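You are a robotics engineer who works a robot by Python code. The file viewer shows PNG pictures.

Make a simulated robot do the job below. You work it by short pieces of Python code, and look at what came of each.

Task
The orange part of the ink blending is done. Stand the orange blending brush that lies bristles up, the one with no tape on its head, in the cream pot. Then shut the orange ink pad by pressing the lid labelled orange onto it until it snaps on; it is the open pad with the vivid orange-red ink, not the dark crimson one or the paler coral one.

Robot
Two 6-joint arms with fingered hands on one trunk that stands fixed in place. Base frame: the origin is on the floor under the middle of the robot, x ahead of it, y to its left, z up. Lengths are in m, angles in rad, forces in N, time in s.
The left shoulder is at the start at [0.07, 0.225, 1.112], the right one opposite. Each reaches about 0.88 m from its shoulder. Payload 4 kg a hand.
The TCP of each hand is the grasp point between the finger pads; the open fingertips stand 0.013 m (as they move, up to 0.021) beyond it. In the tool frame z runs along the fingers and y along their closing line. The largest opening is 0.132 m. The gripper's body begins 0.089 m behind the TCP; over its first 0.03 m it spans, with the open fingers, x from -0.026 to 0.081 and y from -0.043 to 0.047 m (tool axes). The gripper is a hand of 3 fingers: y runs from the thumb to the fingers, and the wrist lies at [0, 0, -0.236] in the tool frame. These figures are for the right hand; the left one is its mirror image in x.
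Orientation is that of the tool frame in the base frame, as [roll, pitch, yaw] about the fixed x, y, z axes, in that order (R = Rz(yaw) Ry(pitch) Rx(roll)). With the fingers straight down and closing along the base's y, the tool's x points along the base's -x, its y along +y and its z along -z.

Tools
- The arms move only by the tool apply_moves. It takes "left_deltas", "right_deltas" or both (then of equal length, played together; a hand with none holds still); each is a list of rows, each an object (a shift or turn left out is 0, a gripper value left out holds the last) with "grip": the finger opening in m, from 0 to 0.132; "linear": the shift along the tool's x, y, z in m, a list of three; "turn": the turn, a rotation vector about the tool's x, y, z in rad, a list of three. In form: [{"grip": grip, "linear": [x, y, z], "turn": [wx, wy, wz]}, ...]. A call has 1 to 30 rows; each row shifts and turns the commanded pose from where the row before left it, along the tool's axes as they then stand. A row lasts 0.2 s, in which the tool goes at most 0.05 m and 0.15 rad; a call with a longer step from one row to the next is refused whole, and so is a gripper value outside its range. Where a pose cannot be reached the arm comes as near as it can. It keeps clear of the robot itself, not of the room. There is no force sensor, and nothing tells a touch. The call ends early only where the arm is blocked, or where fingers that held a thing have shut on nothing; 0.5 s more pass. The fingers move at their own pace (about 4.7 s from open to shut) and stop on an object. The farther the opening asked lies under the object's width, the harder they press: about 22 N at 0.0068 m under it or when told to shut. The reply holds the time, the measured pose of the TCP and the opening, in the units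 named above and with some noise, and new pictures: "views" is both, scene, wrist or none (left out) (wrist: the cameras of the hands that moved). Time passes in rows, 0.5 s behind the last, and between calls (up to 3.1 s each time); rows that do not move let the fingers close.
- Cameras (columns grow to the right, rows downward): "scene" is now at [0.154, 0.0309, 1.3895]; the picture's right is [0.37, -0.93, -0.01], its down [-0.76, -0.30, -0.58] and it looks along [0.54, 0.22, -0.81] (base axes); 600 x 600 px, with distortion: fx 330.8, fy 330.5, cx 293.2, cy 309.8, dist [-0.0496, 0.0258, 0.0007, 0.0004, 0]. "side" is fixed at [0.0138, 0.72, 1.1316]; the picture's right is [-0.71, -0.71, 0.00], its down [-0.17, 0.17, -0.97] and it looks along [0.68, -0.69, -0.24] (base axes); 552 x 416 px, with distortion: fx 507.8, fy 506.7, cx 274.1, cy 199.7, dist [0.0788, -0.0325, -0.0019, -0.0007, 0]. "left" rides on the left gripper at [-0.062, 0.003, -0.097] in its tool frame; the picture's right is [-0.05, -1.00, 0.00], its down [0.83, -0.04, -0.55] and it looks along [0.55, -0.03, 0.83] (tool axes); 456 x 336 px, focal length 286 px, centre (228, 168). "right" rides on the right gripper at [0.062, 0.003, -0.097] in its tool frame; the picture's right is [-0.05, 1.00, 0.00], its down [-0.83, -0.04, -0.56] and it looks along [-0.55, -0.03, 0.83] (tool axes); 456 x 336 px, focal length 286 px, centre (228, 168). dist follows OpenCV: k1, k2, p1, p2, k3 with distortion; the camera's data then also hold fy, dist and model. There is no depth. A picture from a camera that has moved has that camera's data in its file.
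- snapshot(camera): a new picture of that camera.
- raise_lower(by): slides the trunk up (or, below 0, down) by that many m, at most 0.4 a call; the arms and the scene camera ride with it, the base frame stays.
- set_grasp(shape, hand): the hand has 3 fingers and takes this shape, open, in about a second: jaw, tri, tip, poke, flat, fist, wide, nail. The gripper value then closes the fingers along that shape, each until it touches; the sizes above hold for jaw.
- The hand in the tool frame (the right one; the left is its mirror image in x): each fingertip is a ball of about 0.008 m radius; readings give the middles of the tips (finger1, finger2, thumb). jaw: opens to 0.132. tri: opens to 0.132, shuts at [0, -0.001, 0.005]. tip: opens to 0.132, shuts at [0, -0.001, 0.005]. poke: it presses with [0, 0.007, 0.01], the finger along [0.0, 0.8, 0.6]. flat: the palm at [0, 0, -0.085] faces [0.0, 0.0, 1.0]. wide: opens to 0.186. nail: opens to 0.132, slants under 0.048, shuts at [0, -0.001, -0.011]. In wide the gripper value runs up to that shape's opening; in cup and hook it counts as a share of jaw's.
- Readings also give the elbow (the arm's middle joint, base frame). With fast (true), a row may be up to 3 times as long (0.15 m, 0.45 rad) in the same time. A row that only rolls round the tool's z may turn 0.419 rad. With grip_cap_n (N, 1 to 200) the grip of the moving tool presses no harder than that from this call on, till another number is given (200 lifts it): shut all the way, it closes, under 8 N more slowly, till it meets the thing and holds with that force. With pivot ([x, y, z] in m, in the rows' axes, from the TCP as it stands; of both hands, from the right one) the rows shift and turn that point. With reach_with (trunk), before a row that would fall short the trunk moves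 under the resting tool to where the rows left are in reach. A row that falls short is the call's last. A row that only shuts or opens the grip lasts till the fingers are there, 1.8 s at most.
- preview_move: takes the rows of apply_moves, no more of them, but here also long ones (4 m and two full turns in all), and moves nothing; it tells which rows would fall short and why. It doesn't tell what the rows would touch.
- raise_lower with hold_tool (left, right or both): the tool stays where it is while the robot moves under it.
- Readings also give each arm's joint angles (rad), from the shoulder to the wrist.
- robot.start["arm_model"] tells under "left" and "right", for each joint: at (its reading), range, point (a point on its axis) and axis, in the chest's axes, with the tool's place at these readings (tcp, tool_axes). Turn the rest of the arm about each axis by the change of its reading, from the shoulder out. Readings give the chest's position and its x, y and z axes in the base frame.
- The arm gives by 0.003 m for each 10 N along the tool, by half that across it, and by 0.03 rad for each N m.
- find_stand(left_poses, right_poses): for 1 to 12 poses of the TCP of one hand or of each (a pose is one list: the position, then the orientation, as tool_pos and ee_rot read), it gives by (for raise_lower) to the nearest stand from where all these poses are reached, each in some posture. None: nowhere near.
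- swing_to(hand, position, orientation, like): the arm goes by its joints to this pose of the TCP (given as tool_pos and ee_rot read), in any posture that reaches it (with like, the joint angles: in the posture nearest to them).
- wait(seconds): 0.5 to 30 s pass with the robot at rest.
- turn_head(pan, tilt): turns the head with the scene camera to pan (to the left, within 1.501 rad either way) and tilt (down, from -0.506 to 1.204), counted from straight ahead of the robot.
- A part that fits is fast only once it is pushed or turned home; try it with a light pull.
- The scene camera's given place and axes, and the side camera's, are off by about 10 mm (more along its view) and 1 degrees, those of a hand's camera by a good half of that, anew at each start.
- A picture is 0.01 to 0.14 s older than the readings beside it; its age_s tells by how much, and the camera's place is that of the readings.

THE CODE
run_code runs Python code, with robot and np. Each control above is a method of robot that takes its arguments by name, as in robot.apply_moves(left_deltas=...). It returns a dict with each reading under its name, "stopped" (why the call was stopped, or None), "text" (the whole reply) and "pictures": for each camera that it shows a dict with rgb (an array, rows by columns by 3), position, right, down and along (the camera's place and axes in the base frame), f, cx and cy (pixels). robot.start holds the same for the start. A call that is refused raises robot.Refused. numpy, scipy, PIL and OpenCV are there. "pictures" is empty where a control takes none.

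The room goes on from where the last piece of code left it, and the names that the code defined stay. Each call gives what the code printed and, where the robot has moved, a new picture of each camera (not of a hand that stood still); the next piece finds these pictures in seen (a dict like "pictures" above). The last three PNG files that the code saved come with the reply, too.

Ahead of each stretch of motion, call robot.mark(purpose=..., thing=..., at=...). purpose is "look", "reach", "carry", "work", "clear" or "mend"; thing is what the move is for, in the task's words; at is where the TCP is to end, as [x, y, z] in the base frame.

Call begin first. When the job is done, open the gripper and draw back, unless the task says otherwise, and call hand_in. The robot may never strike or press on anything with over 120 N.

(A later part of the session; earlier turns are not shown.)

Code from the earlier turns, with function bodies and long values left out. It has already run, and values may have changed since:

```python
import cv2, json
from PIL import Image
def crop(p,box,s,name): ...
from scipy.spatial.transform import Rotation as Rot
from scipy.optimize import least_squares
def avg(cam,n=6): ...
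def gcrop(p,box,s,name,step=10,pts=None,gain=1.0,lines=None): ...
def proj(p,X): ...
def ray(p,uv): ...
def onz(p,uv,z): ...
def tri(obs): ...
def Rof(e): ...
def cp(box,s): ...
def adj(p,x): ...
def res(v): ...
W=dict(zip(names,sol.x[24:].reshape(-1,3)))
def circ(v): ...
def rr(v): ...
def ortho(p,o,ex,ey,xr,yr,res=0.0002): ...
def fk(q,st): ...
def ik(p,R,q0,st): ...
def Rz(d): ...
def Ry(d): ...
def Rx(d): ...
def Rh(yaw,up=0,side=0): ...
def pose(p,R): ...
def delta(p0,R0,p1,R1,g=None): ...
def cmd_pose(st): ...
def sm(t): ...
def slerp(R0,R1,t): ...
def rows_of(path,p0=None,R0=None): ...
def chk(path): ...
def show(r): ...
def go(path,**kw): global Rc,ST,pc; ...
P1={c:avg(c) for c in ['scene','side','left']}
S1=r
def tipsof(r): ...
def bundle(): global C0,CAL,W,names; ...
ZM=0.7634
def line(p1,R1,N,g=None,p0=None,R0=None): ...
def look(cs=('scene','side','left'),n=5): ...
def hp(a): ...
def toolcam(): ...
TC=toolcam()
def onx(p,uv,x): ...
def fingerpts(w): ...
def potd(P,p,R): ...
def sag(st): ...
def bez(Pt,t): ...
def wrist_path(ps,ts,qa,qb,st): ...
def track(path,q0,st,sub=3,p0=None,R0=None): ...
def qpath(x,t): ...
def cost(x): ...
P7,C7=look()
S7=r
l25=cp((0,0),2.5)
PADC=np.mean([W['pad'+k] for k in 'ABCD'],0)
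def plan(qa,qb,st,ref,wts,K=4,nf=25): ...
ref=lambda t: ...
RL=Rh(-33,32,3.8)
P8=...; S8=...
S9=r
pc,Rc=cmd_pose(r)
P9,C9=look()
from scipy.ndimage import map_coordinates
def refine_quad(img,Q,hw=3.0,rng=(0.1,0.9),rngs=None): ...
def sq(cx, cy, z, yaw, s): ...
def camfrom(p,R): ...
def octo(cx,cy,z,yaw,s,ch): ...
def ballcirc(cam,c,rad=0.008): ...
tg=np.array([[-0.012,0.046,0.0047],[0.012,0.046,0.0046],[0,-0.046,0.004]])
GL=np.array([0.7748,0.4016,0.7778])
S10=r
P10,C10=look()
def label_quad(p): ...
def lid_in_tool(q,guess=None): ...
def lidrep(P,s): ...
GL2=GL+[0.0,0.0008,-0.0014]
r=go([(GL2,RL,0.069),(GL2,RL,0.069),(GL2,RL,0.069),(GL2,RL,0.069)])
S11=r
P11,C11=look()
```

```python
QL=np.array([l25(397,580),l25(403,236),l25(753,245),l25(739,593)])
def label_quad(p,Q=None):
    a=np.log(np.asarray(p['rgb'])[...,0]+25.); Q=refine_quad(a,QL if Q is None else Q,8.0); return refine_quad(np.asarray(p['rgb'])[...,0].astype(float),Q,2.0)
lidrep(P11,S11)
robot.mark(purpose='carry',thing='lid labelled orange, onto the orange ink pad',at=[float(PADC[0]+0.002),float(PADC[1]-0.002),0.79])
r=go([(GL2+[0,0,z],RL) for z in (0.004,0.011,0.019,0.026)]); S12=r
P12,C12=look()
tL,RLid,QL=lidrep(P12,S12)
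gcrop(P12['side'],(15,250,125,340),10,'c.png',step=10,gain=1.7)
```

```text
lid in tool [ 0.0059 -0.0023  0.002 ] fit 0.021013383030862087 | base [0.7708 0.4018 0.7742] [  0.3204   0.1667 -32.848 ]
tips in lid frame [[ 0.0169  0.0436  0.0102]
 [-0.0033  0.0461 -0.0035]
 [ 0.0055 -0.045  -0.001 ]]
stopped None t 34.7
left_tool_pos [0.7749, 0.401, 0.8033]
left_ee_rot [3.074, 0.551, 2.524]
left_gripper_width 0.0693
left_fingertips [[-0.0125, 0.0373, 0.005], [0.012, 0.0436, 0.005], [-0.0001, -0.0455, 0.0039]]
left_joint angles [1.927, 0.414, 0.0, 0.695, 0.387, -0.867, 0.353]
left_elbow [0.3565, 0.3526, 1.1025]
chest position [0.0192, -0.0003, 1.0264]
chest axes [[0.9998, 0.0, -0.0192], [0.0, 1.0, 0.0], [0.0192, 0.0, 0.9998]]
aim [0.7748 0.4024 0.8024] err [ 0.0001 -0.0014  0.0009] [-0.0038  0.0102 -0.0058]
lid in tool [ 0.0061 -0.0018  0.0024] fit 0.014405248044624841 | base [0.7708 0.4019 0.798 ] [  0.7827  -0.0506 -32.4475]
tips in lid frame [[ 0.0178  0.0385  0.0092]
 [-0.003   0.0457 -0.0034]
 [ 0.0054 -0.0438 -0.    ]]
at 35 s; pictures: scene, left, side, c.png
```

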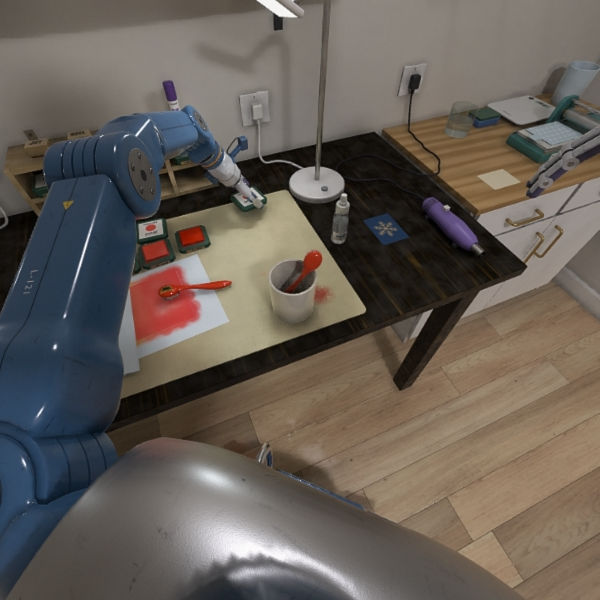

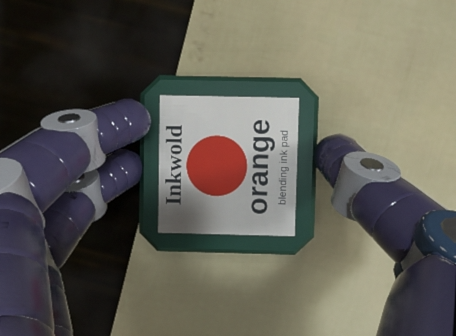

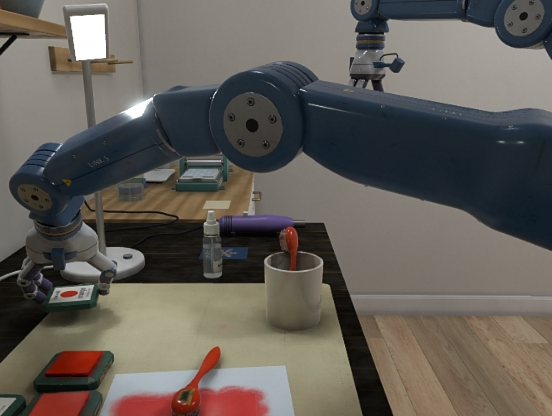

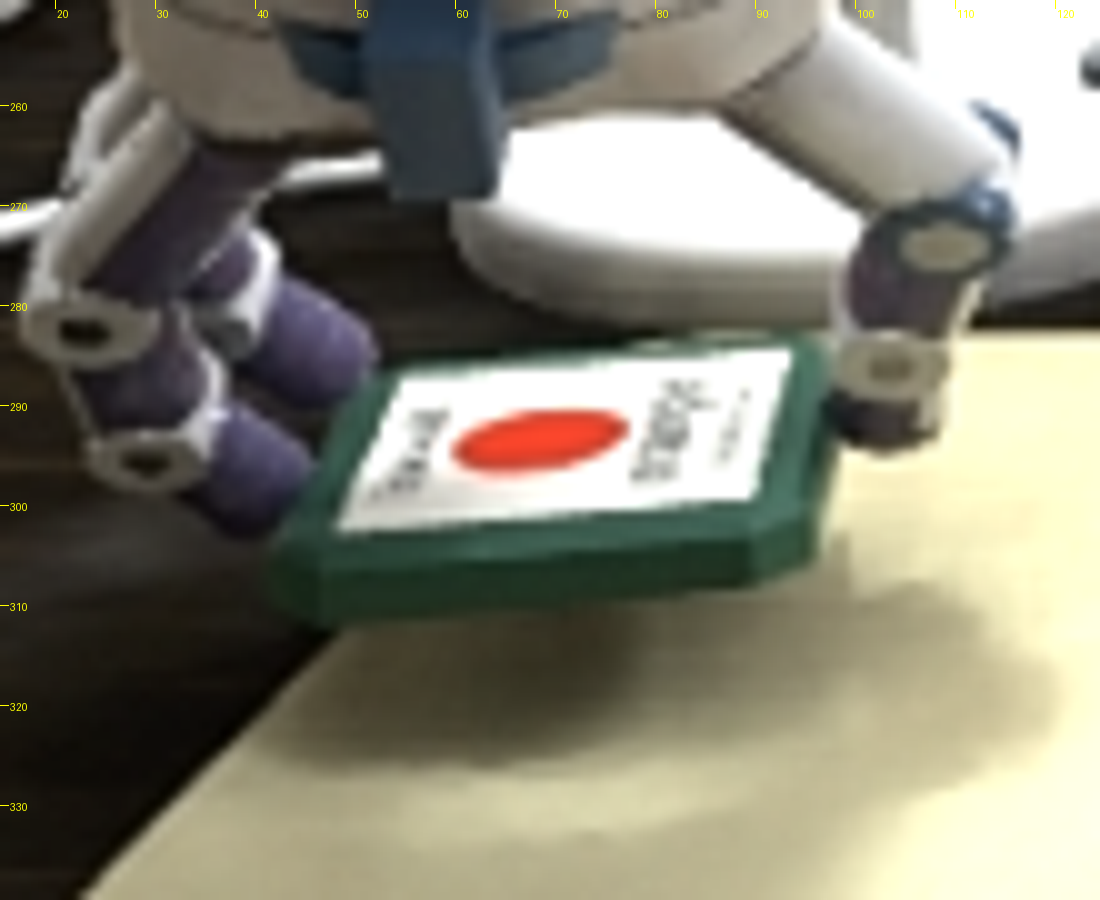

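```python
RPl=Rz(-46.0)@RLid.T
def tcp_for(c,R): return np.array(c)-R@tL
TGT=tcp_for([PADC[0],PADC[1],0.7874],RPl); print(TGT)
d=(GL2-TGT)[:2]; d/=np.linalg.norm(d)
MID=np.r_[TGT[:2]+0.058*d,0.810]
r=go(line(MID,RPl,7)); S13=r
P13,C13=look()
tL,RLid,QL=lidrep(P13,S13)
cam=camfrom(np.array(r['left_tool_pos']),Rof(r['left_ee_rot']))
gcrop(P13['left'],(100,186,400,336),4.5,'a.png',step=20,gain=1.8,lines=[proj(cam,np.array([W['pad'+k] for k in 'ABCDA']))])
gcrop(P13['side'],(15,290,135,405),9,'c.png',step=10,gain=1.7)
```

```text
[0.6103 0.4726 0.7927]
stopped None t 36.7
left_tool_pos [0.6631, 0.4504, 0.8113]
left_ee_rot [3.095, 0.551, 2.296]
left_gripper_width 0.0694
left_fingertips [[-0.0125, 0.0373, 0.005], [0.012, 0.0436, 0.005], [-0.0001, -0.0455, 0.0039]]
left_joint angles [2.239, 0.689, 0.0, 1.119, 0.19, -0.869, 0.017]
left_elbow [0.2841, 0.4295, 1.1557]
chest position [0.0193, -0.0003, 1.0264]
chest axes [[0.9998, 0.0, -0.0193], [0.0, 1.0, 0.0], [0.0193, 0.0, 0.9998]]
aim [0.6636 0.4498 0.81  ] err [-0.0005  0.0006  0.0013] [-0.003   0.003  -0.0025]
lid in tool [ 0.006  -0.002   0.0025] fit 0.031725666015717024 | base [0.6592 0.452  0.806 ] [ -0.1863   0.0697 -46.1912]
tips in lid frame [[ 0.0177  0.0386  0.0092]
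 [-0.0031  0.0458 -0.0033]
 [ 0.0053 -0.0437  0.0001]]
at 37 s; pictures: scene, left, side, a.png, c.png
```

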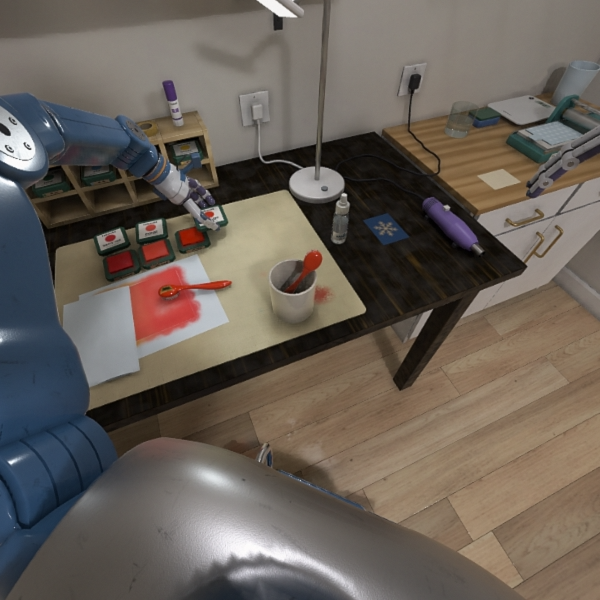

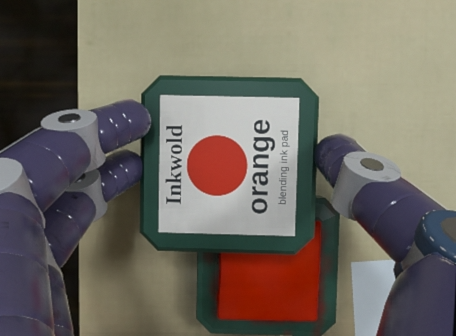

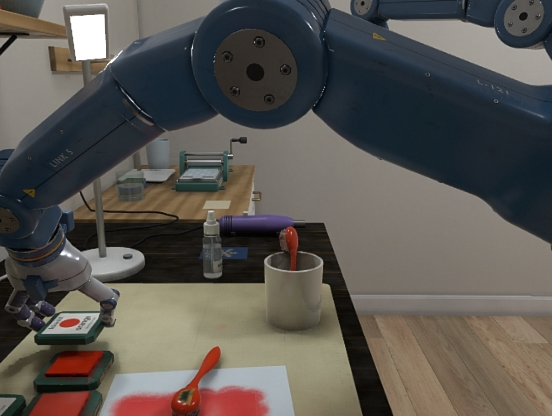

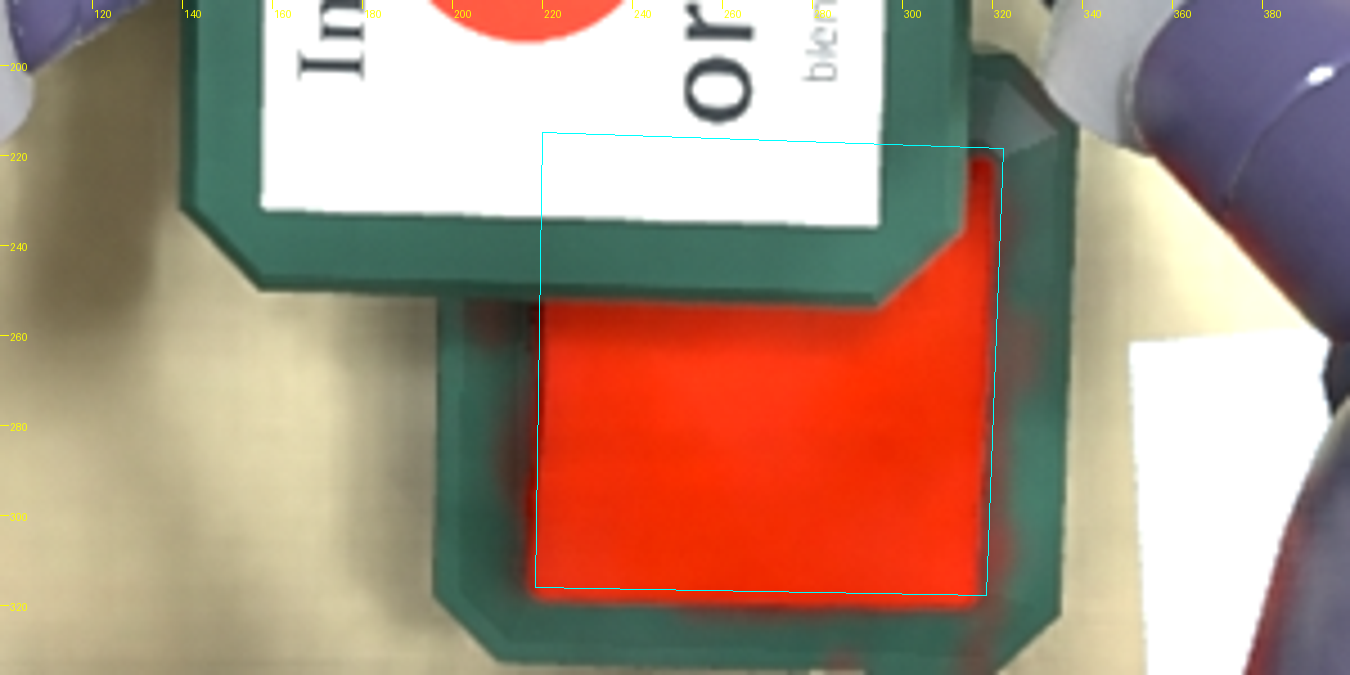

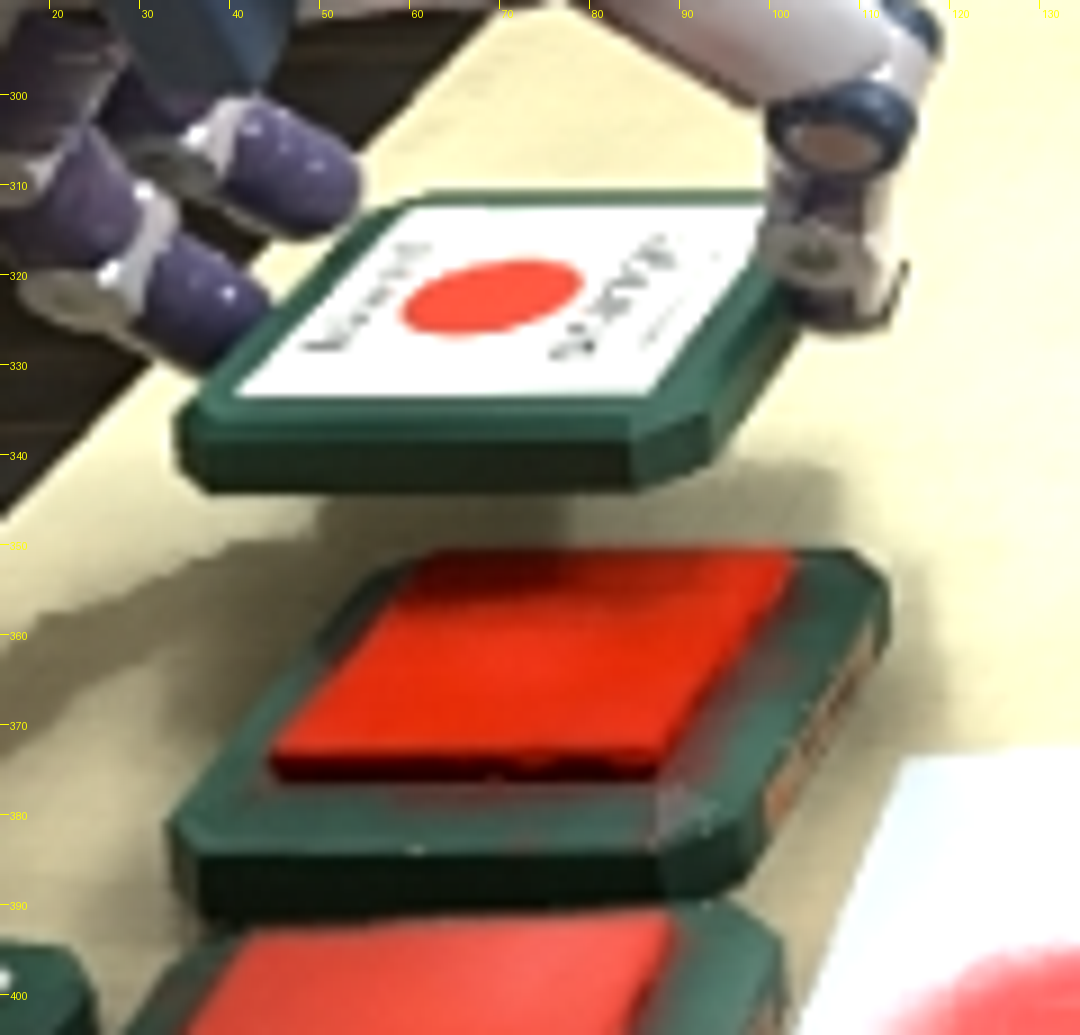

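```python
k13=cp((100,186),4.5)
img=P13['left']['rgb'][...,0].astype(float)
qp=refine_quad(img,[k13(531,601),k13(541,143),k13(993,157),k13(977,607)],2.5,rngs=[(0.05,0.55),(0.965,0.99),(0.1,0.9),(0.1,0.9)])
print(qp)
obs=np.array([k13(531,601),k13(993,157),k13(977,607)])
for ob in (obs,np.array([qp[0],obs[1],qp[3]])):
  for z in (0.7798,0.7808):
    f=least_squares(lambda v:(proj(cam,sq(v[0],v[1],z,v[2],v[3])[[0,2,3]])-ob).ravel(),[0.606,0.474,-46,0.052]); print(z,f.x,np.abs(f.fun).max())
# outer edge of the base
for z in (0.7736,0.776):
    E=np.array([Rz(46)@(onz(cam,k13(*uv),z)-PADC) for uv in [(437,300),(432,590),(500,661),(800,668),(1060,612),(1077,130),(1005,54)]]); print(z,E[:,:2])
gcrop(P13['left'],(180,186,356,336),7,'a.png',step=20,gain=1.8,lines=[proj(cam,sq(f.x[0],f.x[1],0.7808,f.x[2],f.x[3])[[0,1,2,3,0]]),proj(cam,octo(f.x[0],f.x[1],0.7745,f.x[2],0.076,0.008))])
gcrop(P13['side'],(25,340,120,402),12,'c.png',step=5,gain=2.5,lines=[proj(C13['side'],octo(PADC[0],PADC[1],z,-46,s,0.008)) for z,s in ((0.7745,0.076),(ZM,0.076))]+[proj(C13['side'],sq(PADC[0],PADC[1],0.7766,-46,0.052)[[0,3]])])
```

```text
[[217.1543 319.0134]
 [223.4035 209.4536]
 [321.2121 220.4612]
 [316.655  320.7926]]
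0.7798 [  0.6056   0.4764 -45.4197   0.0523] 0.8417371733278856
0.7808 [  0.606    0.4762 -45.4197   0.052 ] 0.8417371879349957
0.7798 [  0.6056   0.4764 -45.5269   0.0525] 0.7216340608608789
0.7808 [  0.606    0.4762 -45.5269   0.0521] 0.721634070262553
0.7736 [[ 0.0044  0.0387]
 [-0.0313  0.0388]
 [-0.0399  0.0304]
 [-0.0397 -0.006 ]
 [-0.0318 -0.0371]
 [ 0.0267 -0.0371]
 [ 0.0356 -0.0282]]
0.776 [[ 0.0052  0.0384]
 [-0.0299  0.0385]
 [-0.0383  0.0302]
 [-0.0382 -0.0056]
 [-0.0305 -0.0362]
 [ 0.0272 -0.0361]
 [ 0.0359 -0.0275]]
at 37 s; pictures: a.png, c.png
```

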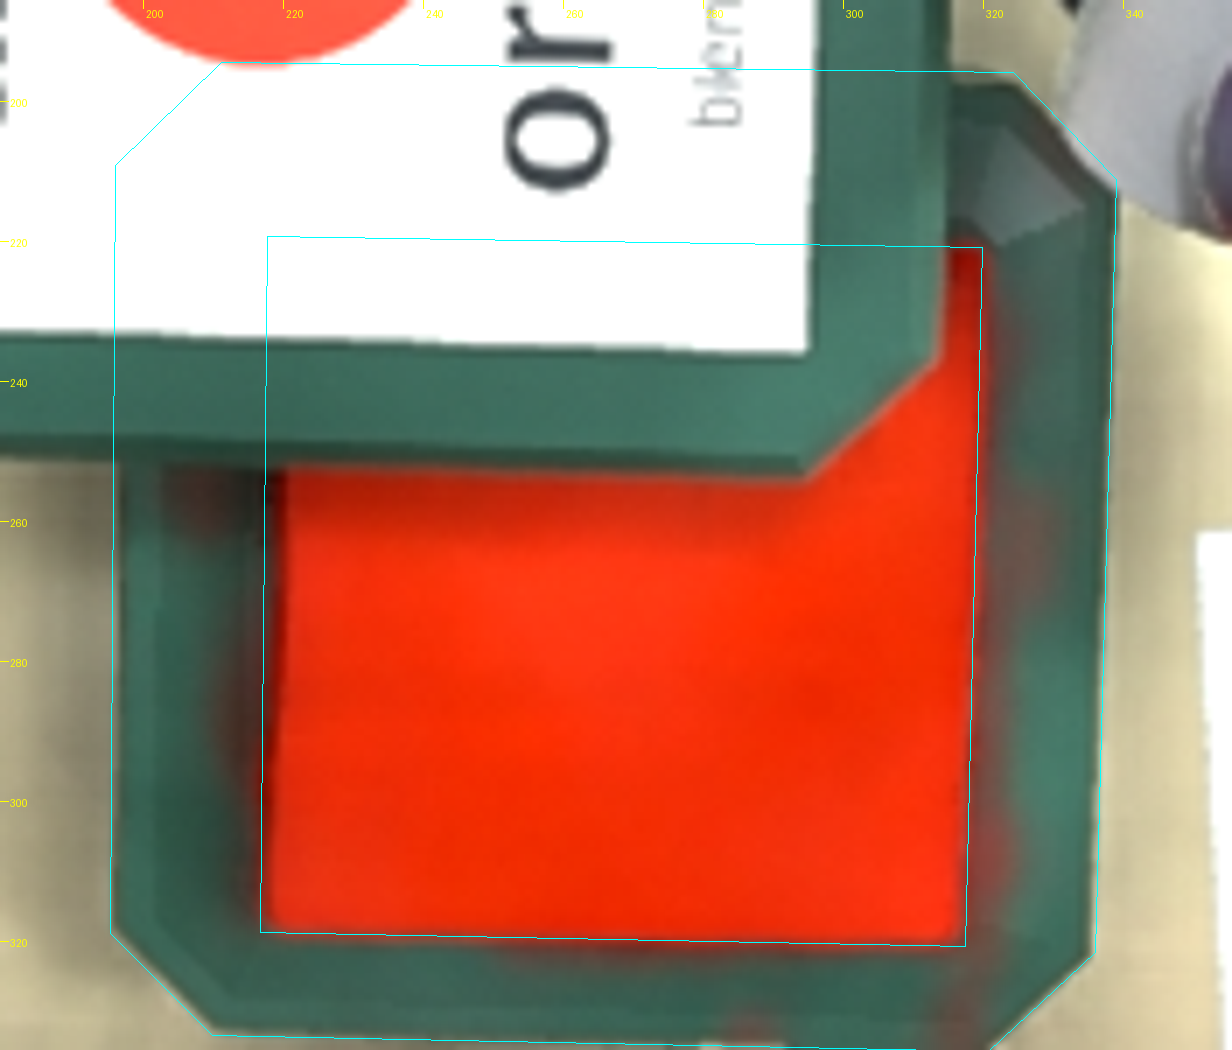

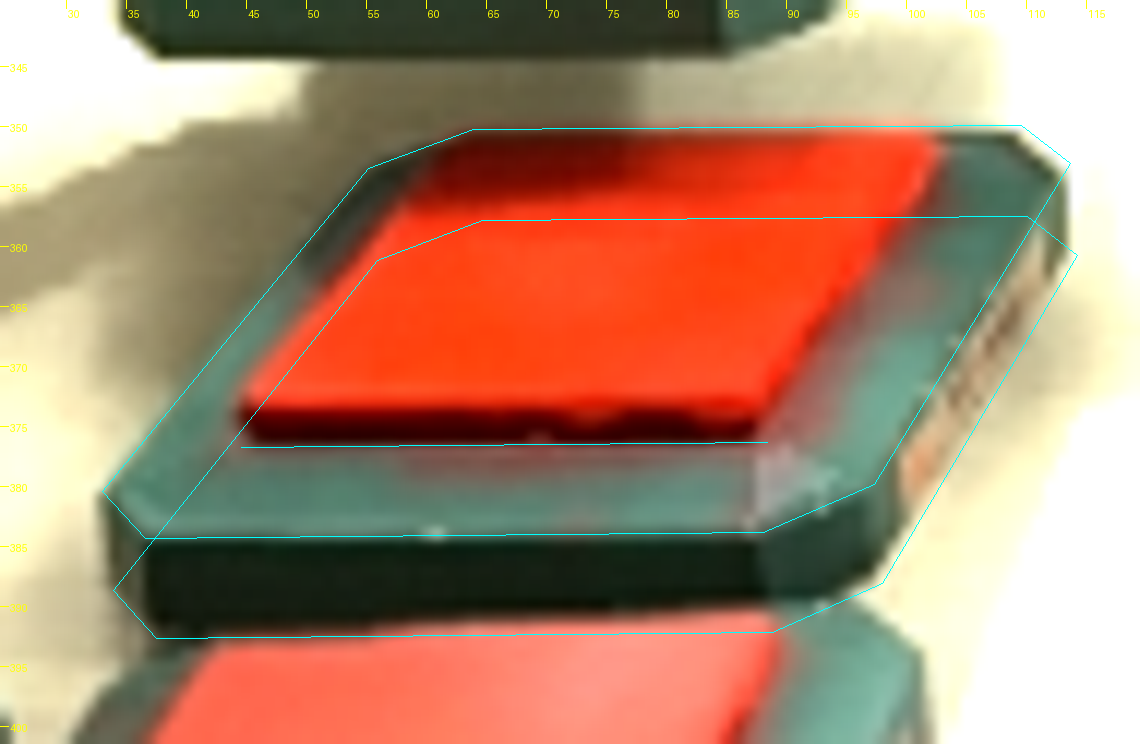

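```python
RP2=Rz(0.45)@RPl
OV=np.array([0.6102,0.4740,0.7985])
N=7; path=[]
for i in range(1,N+1):
    t=i/N; p=pc.copy(); p[:2]+=(OV-pc)[:2]*sm(t/0.85); p[2]+=(OV-pc)[2]*sm((t-0.3)/0.7); path.append((p,slerp(Rc,RP2,sm(t))))
r=go(path); S14=r
P14,C14=look()
tL,RLid,QL=lidrep(P14,S14)
def sideov(P,C,name,zs):
    gcrop(P['side'],(20,325,125,402),11,name,step=5,gain=2.2,lines=[proj(C['side'],octo(PADC[0],PADC[1],z,-45.8,s,0.008)) for z,s in zs])
sideov(P14,C14,'a.png',[(0.7745,0.076),(0.7838,0.076),(0.7918,0.076)])
sideov(P14,C14,'b.png',[])
gcrop(P14['scene'],(160,200,225,262),16,'c.png',step=5,gain=1.6,lines=[proj(C14['scene'],octo(PADC[0],PADC[1],z,-45.8,0.076,0.008)) for z in (ZM,0.7918)])
```

```text
stopped None t 38.3
left_tool_pos [0.61, 0.475, 0.799]
left_ee_rot [3.098, 0.545, 2.303]
left_gripper_width 0.0694
left_fingertips [[-0.0125, 0.0373, 0.005], [0.012, 0.0436, 0.005], [-0.0001, -0.0455, 0.0039]]
left_joint angles [2.396, 0.873, 0.0, 1.3, -0.058, -0.796, 0.073]
left_elbow [0.233, 0.4745, 1.1581]
chest position [0.0192, -0.0002, 1.0264]
chest axes [[0.9998, 0.0, -0.0192], [0.0, 1.0, -0.0001], [0.0192, 0.0001, 0.9998]]
aim [0.6102 0.474  0.7985] err [-0.0002  0.001   0.0005] [-0.0002  0.0089 -0.0049]
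lid in tool [ 0.006  -0.002   0.0025] fit 0.03337693422250254 | base [0.6061 0.4766 0.7937] [ -0.2926   0.3923 -45.8845]
tips in lid frame [[ 0.0177  0.0387  0.0092]
 [-0.0031  0.0458 -0.0034]
 [ 0.0053 -0.0437  0.0001]]
at 38 s; pictures: scene, left, side, a.png, b.png, c.png
```

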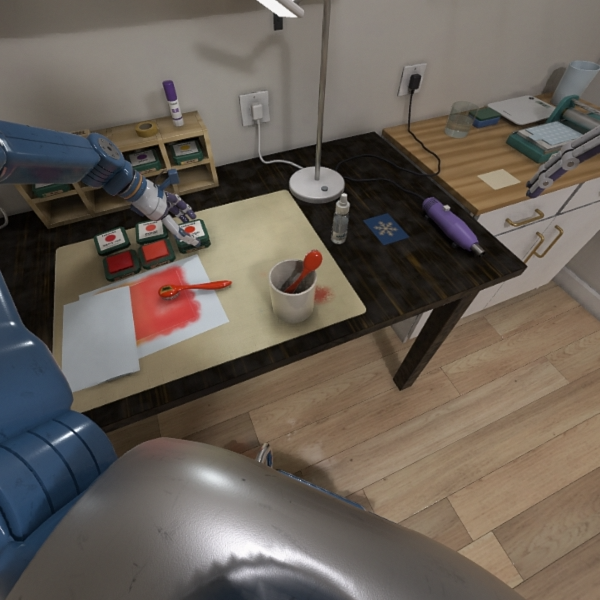

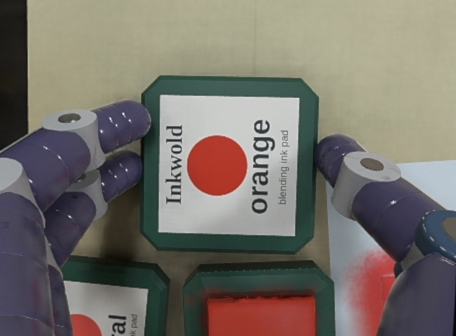

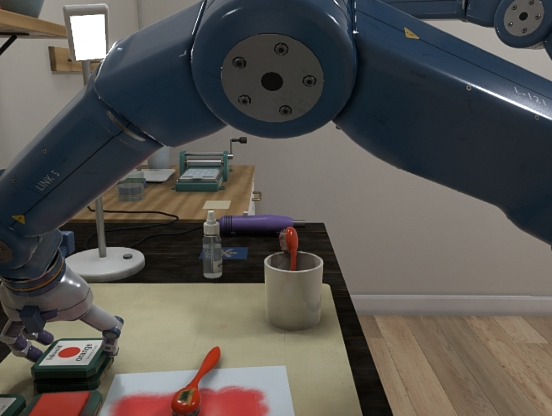

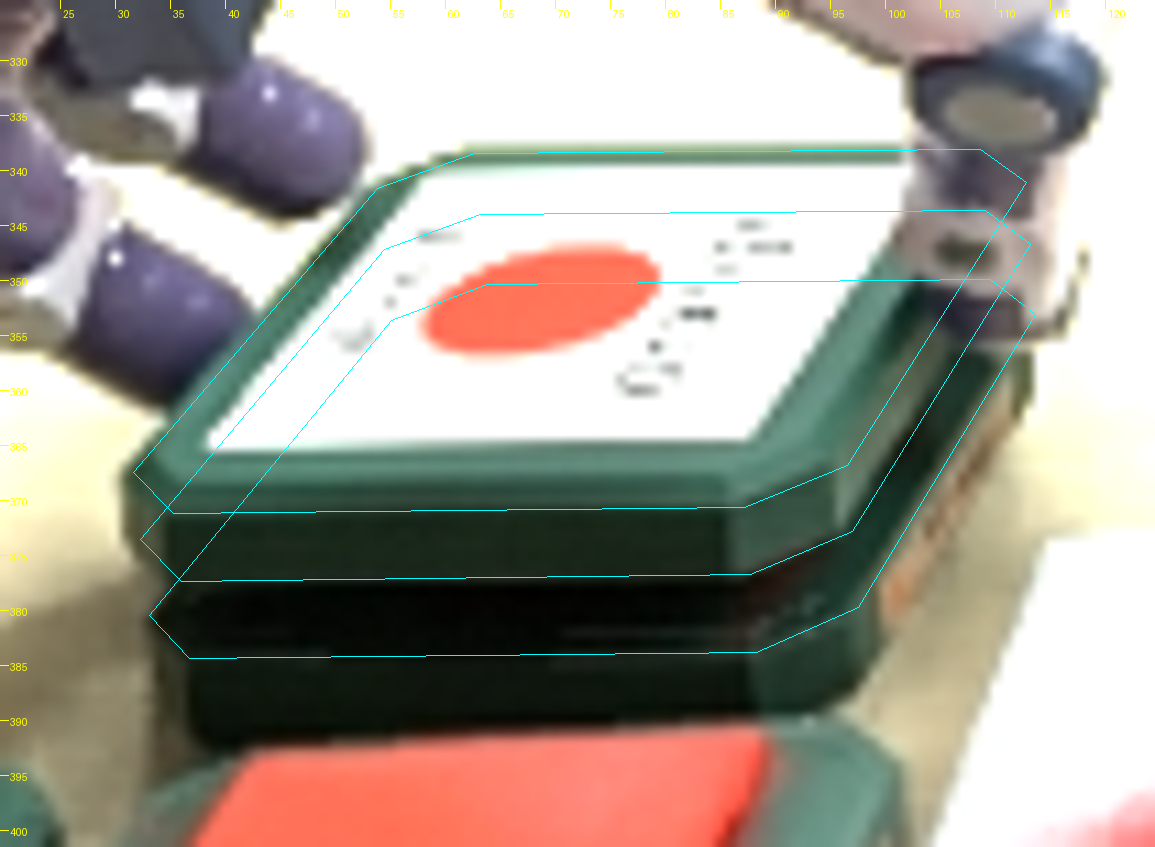

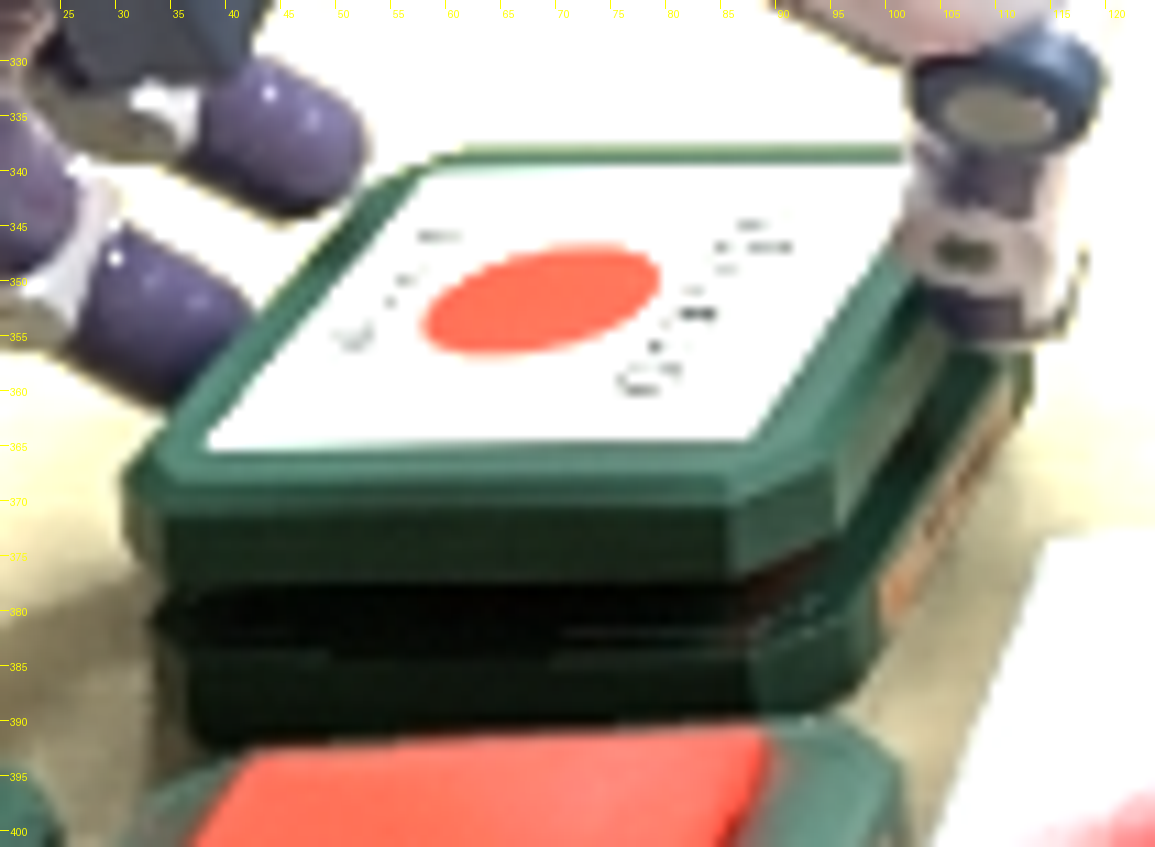

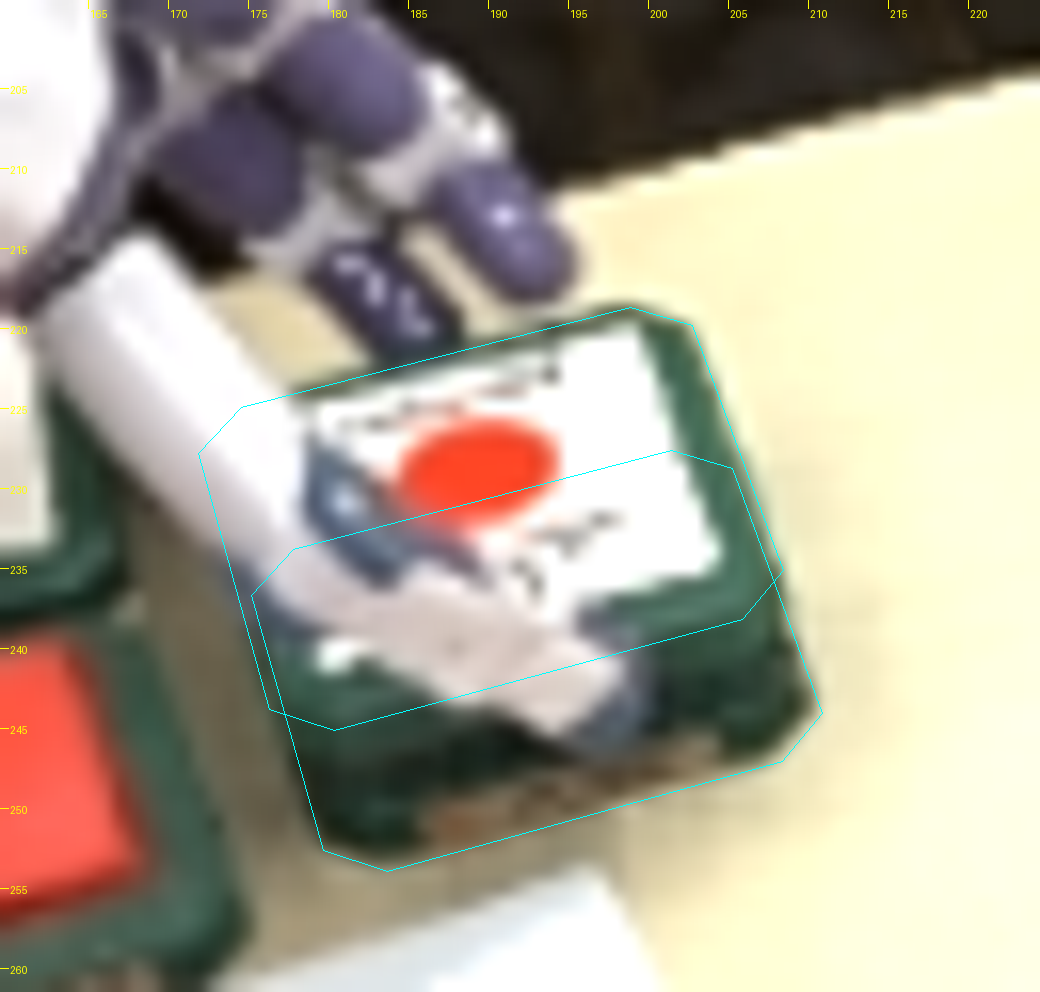

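```python
def edge_pts(img,A,B,hw=4,n=8):
    A,B=np.array(A,float),np.array(B,float); d=(B-A)/np.linalg.norm(B-A); nn=np.array([-d[1],d[0]]); E=[]
    for t in np.linspace(0,1,n):
        s=np.arange(-hw,hw+0.01,0.1); X=A+(B-A)*t+s[:,None]*nn
        v=map_coordinates(img,[X[:,1],X[:,0]],order=1,mode='nearest'); g=np.abs(np.gradient(cv2.GaussianBlur(v[:,None],(1,0),sigmaX=0,sigmaY=4)[:,0])); g=np.maximum(g-0.5*g.max(),0)
        E.append((X*g[:,None]).sum(0)/g.sum())
    return np.array(E)
PAD13=np.array([0.6058,0.4762,0])
def padframe(s,uvs,z):
    cam=camfrom(np.array(s['left_tool_pos']),Rof(s['left_ee_rot'])); return np.array([Rz(45.7)@(onz(cam,uv,z)-PAD13) for uv in uvs])[:,:2].T
b13=P13['left']['rgb'][...,2]; b14=P14['left']['rgb'][...,2]
print('paper long edge\n',padframe(S13,edge_pts(b13,(350.5,268),(354,330)),ZM),'\n',padframe(S14,edge_pts(b14,(326,195),(330,268)),ZM))
print('paper short edge\n',padframe(S13,edge_pts(b13,(355,261),(388,259)),ZM),'\n',padframe(S14,edge_pts(b14,(405,163.5),(450,161)),ZM))
print('mat edge\n',padframe(S13,edge_pts(b13,(77,10),(78,95)),ZM),'\n',padframe(S14,edge_pts(b14,(27,10),(28,110)),ZM))
print('lid',Rz(45.7)@(np.array([0.6061,0.4766,0])-PAD13))
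gcrop(P14['left'],(120,130,456,300),4,'a.png',step=20,gain=1.8)
```

```text
paper long edge
 [[-0.0046 -0.0097 -0.0149 -0.0201 -0.0253 -0.0305 -0.0357 -0.041 ]
 [-0.0497 -0.0502 -0.0506 -0.0511 -0.0515 -0.052  -0.0524 -0.0529]] 
 [[-0.0158 -0.0213 -0.0268 -0.0324 -0.038  -0.0436 -0.0492 -0.0548]
 [-0.0515 -0.0518 -0.0524 -0.0527 -0.0533 -0.0537 -0.0543 -0.0547]]
paper short edge
 [[-0.0007 -0.0006 -0.0003 -0.      0.0001  0.0004  0.0007  0.0008]
 [-0.0519 -0.0546 -0.0573 -0.06   -0.0626 -0.0653 -0.068  -0.0707]] 
 [[ 0.0021  0.0024  0.0028  0.0029  0.0033  0.0036  0.0038  0.0042]
 [-0.0917 -0.095  -0.0983 -0.1017 -0.105  -0.1083 -0.1116 -0.1149]]
mat edge
 [[0.1392 0.1325 0.1258 0.1191 0.1123 0.1056 0.0988 0.092 ]
 [0.1076 0.1076 0.1077 0.1077 0.1077 0.1078 0.1078 0.1077]] 
 [[0.0771 0.0699 0.0626 0.0553 0.048  0.0406 0.0332 0.0258]
 [0.1063 0.1063 0.1064 0.1064 0.1064 0.1065 0.1066 0.1066]]
lid [-0.0001  0.0005  0.    ]
at 38 s; pictures: a.png
```

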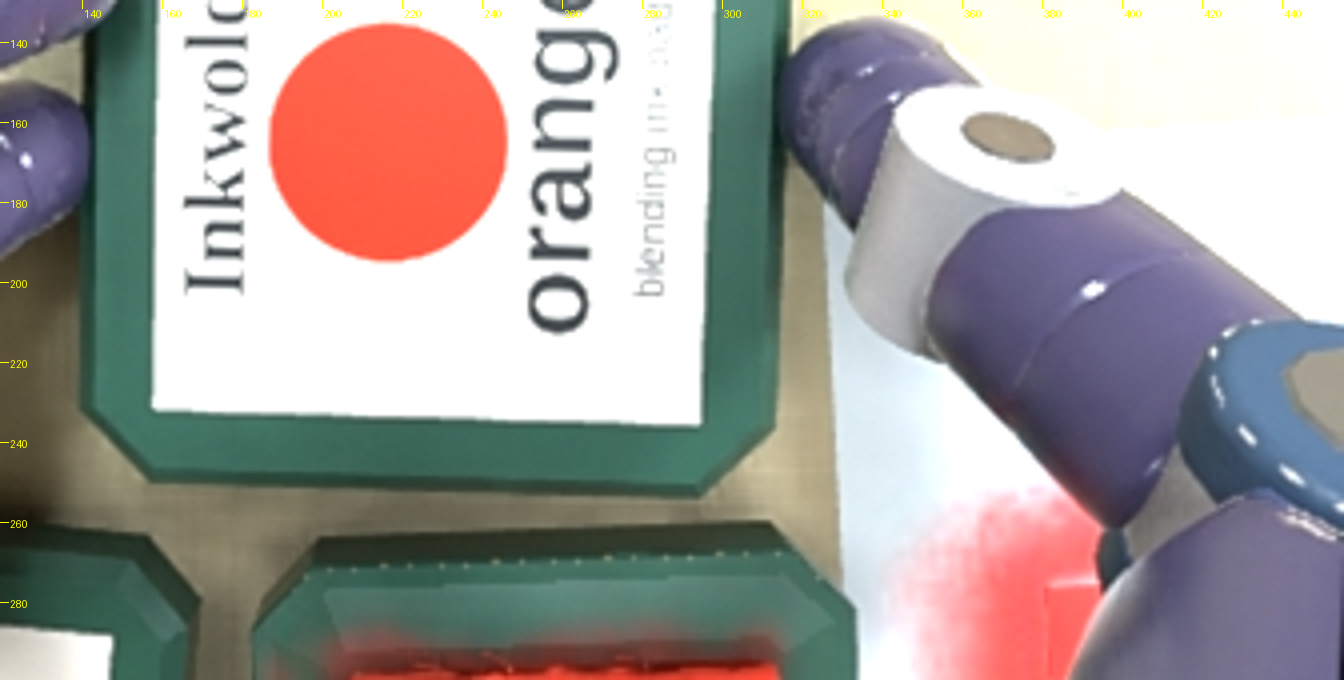

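```python
DN=OV+[-0.0012,-0.0006,-0.0078]
path=[(OV+(DN-OV)*np.array([a_,a_,b_]),RP2) for a_,b_ in ((0.7,0.2),(1,0.5),(1,0.8),(1,1))]
r=go(path); S15=r
P15,C15=look()
tL,RLid,QL=lidrep(P15,S15)
sideov(P15,C15,'a.png',[(0.7745,0.076),(0.784,0.076)])
sideov(P15,C15,'b.png',[])
```

```text
stopped None t 39.3
left_tool_pos [0.6091, 0.4734, 0.792]
left_ee_rot [3.098, 0.545, 2.303]
left_gripper_width 0.0694
left_fingertips [[-0.0125, 0.0373, 0.005], [0.012, 0.0436, 0.005], [-0.0001, -0.0455, 0.0039]]
left_joint angles [2.384, 0.874, 0.0, 1.307, -0.047, -0.78, 0.061]
left_elbow [0.2341, 0.4708, 1.1567]
chest position [0.0192, -0.0003, 1.0264]
chest axes [[0.9998, 0.0, -0.0192], [0.0, 1.0, 0.0], [0.0192, 0.0, 0.9998]]
aim [0.609  0.4734 0.7907] err [0.0001 0.     0.0013] [-0.0002  0.0089 -0.0049]
lid in tool [ 0.0059 -0.002   0.0023] fit 0.01592368774676345 | base [0.6051 0.475  0.787 ] [  0.0465   0.2268 -45.8899]
tips in lid frame [[ 0.0177  0.0388  0.0087]
 [-0.0031  0.0458 -0.0039]
 [ 0.0053 -0.0436  0.0001]]
at 39 s; pictures: scene, left, side, a.png, b.png
```

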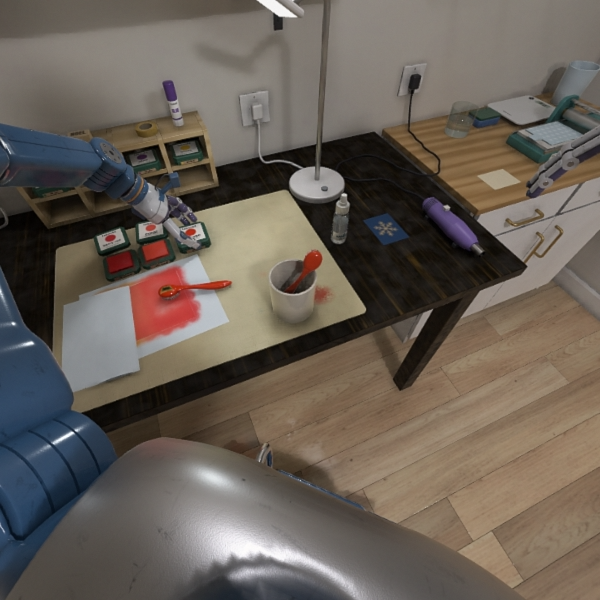

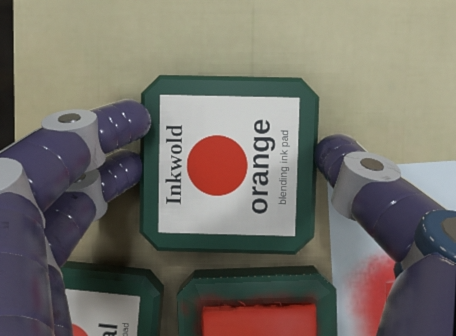

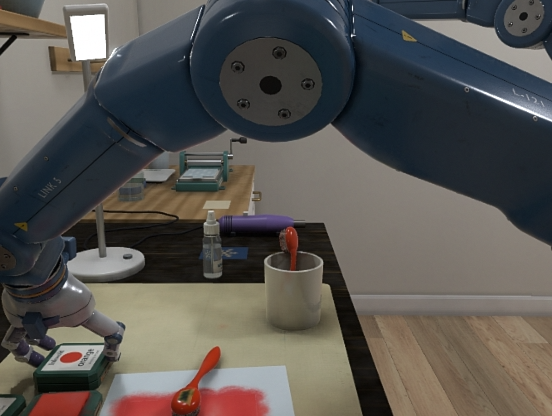

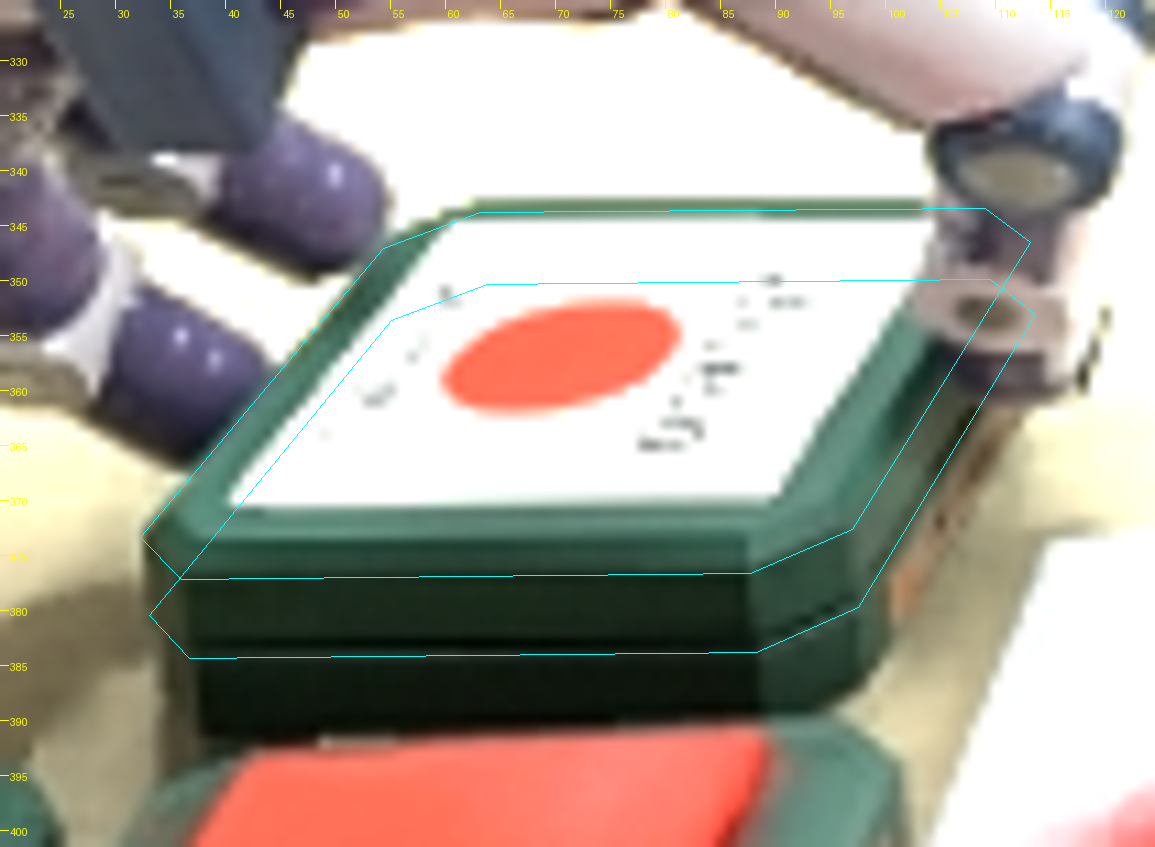

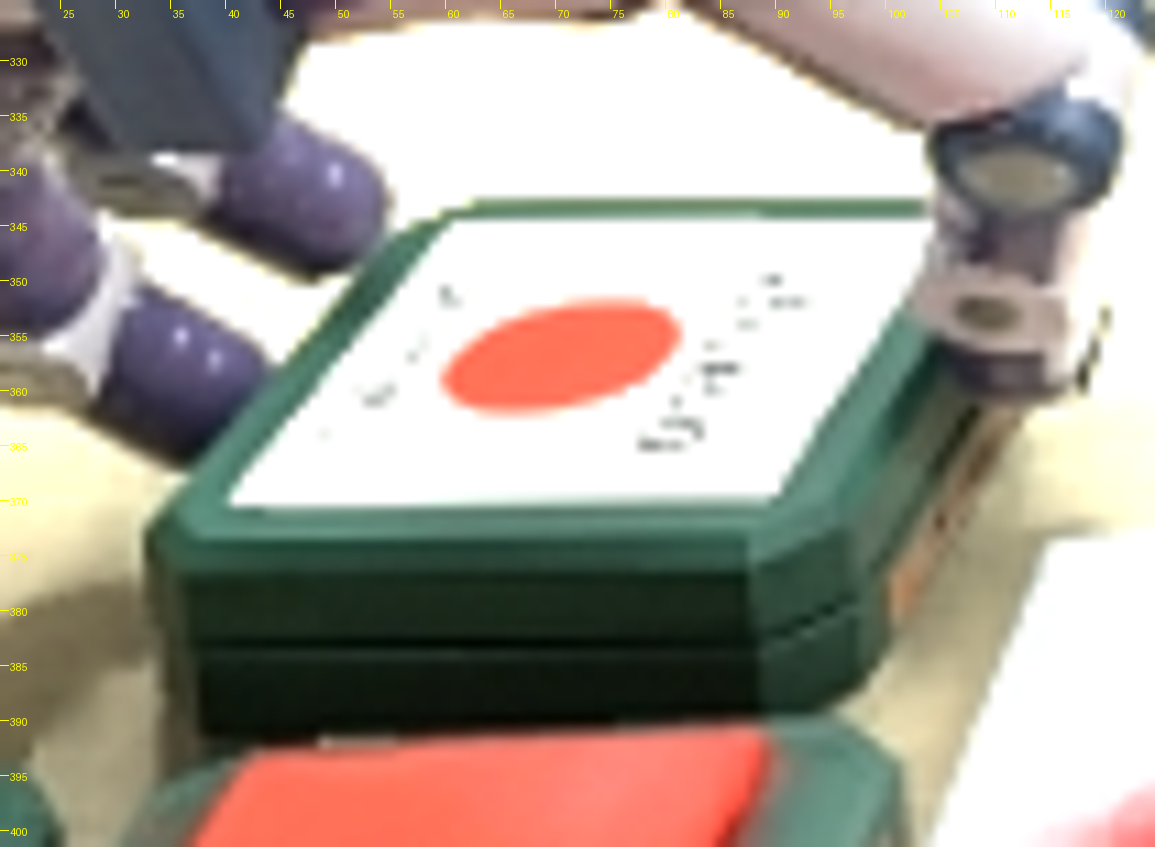

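```python
def pair(Ps,cam,box,s,name,gain=3,gamma=0.7,horizontal=False):
    ims=[]
    for P in Ps:
        a_=np.asarray(P[cam]['rgb'])[box[1]:box[3],box[0]:box[2]]; a_=np.clip(a_*gain/255,0,1)**gamma*255
        ims.append(cv2.resize(a_,None,fx=s,fy=s,interpolation=cv2.INTER_CUBIC))
    Image.fromarray(np.clip((np.hstack if horizontal else np.vstack)(ims),0,255).astype(np.uint8)).save(name)
pair([P13,P14,P15],'side',(25,364,120,400),11,'a.png',gain=2.5)
pair([P13,P14,P15],'scene',(170,215,216,260),10,'b.png',gain=1.4,gamma=0.9,horizontal=True)
pair([P14,P15],'left',(125,60,335,290),3.3,'c.png',gain=1.4,gamma=0.9,horizontal=True)
for P in (P13,P14,P15): print(np.round(P['side']['rgb'][372:396,39:44,1].mean(1),0), np.round(P['side']['rgb'][387:390,30:42,1].mean(0),0))
b15=P15['left']['rgb'][...,2]
print('paper long edge\n',padframe(S15,edge_pts(b15,(328,200),(331.5,268)),ZM))
print('paper short edge\n',padframe(S15,edge_pts(b15,(405,164.5),(450,162)),ZM))
print('mat edge\n',padframe(S15,edge_pts(b15,(13,10),(14,110)),ZM))
print('lid',Rz(45.7)@(np.array([0.6051,0.475,0])-PAD13))
```

```text
[55. 54. 51. 50. 50. 49. 47. 48. 50. 51. 52. 57. 46. 15. 13. 13. 12. 12. 11. 10. 15. 24. 36. 40.] [80. 79. 78. 68. 42. 32. 31. 13. 12. 13. 12. 12.]
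[20. 17. 19. 18. 18. 18.  9.  4.  4.  4.  6.  6. 12. 12. 10. 11. 10.  9.  9.  7.  9. 26. 43. 49.] [62. 62. 62. 49. 29. 22. 23. 10. 10. 11. 10. 10.]
[63. 65. 37. 37. 35. 23. 18. 19. 19. 20. 18. 10. 19. 14. 12. 11. 10. 10.  9.  8. 16. 29. 46. 51.] [72. 72. 72. 70. 53. 30. 26. 26. 10. 10. 10. 10.]
paper long edge
 [[-0.0168 -0.0217 -0.0267 -0.0316 -0.0366 -0.0415 -0.0465 -0.0515]
 [-0.0518 -0.0521 -0.0525 -0.0531 -0.0534 -0.0539 -0.0543 -0.0548]]
paper short edge
 [[ 0.0024  0.0027  0.0029  0.0032  0.0035  0.0037  0.0041  0.0042]
 [-0.0893 -0.0924 -0.0956 -0.0988 -0.1019 -0.1051 -0.1082 -0.1114]]
mat edge
 [[0.0741 0.0672 0.0603 0.0533 0.0463 0.0393 0.0323 0.0252]
 [0.1064 0.1065 0.1065 0.1066 0.1067 0.1067 0.1066 0.1066]]
lid [ 0.0004 -0.0013  0.    ]
at 39 s; pictures: a.png, b.png, c.png
```

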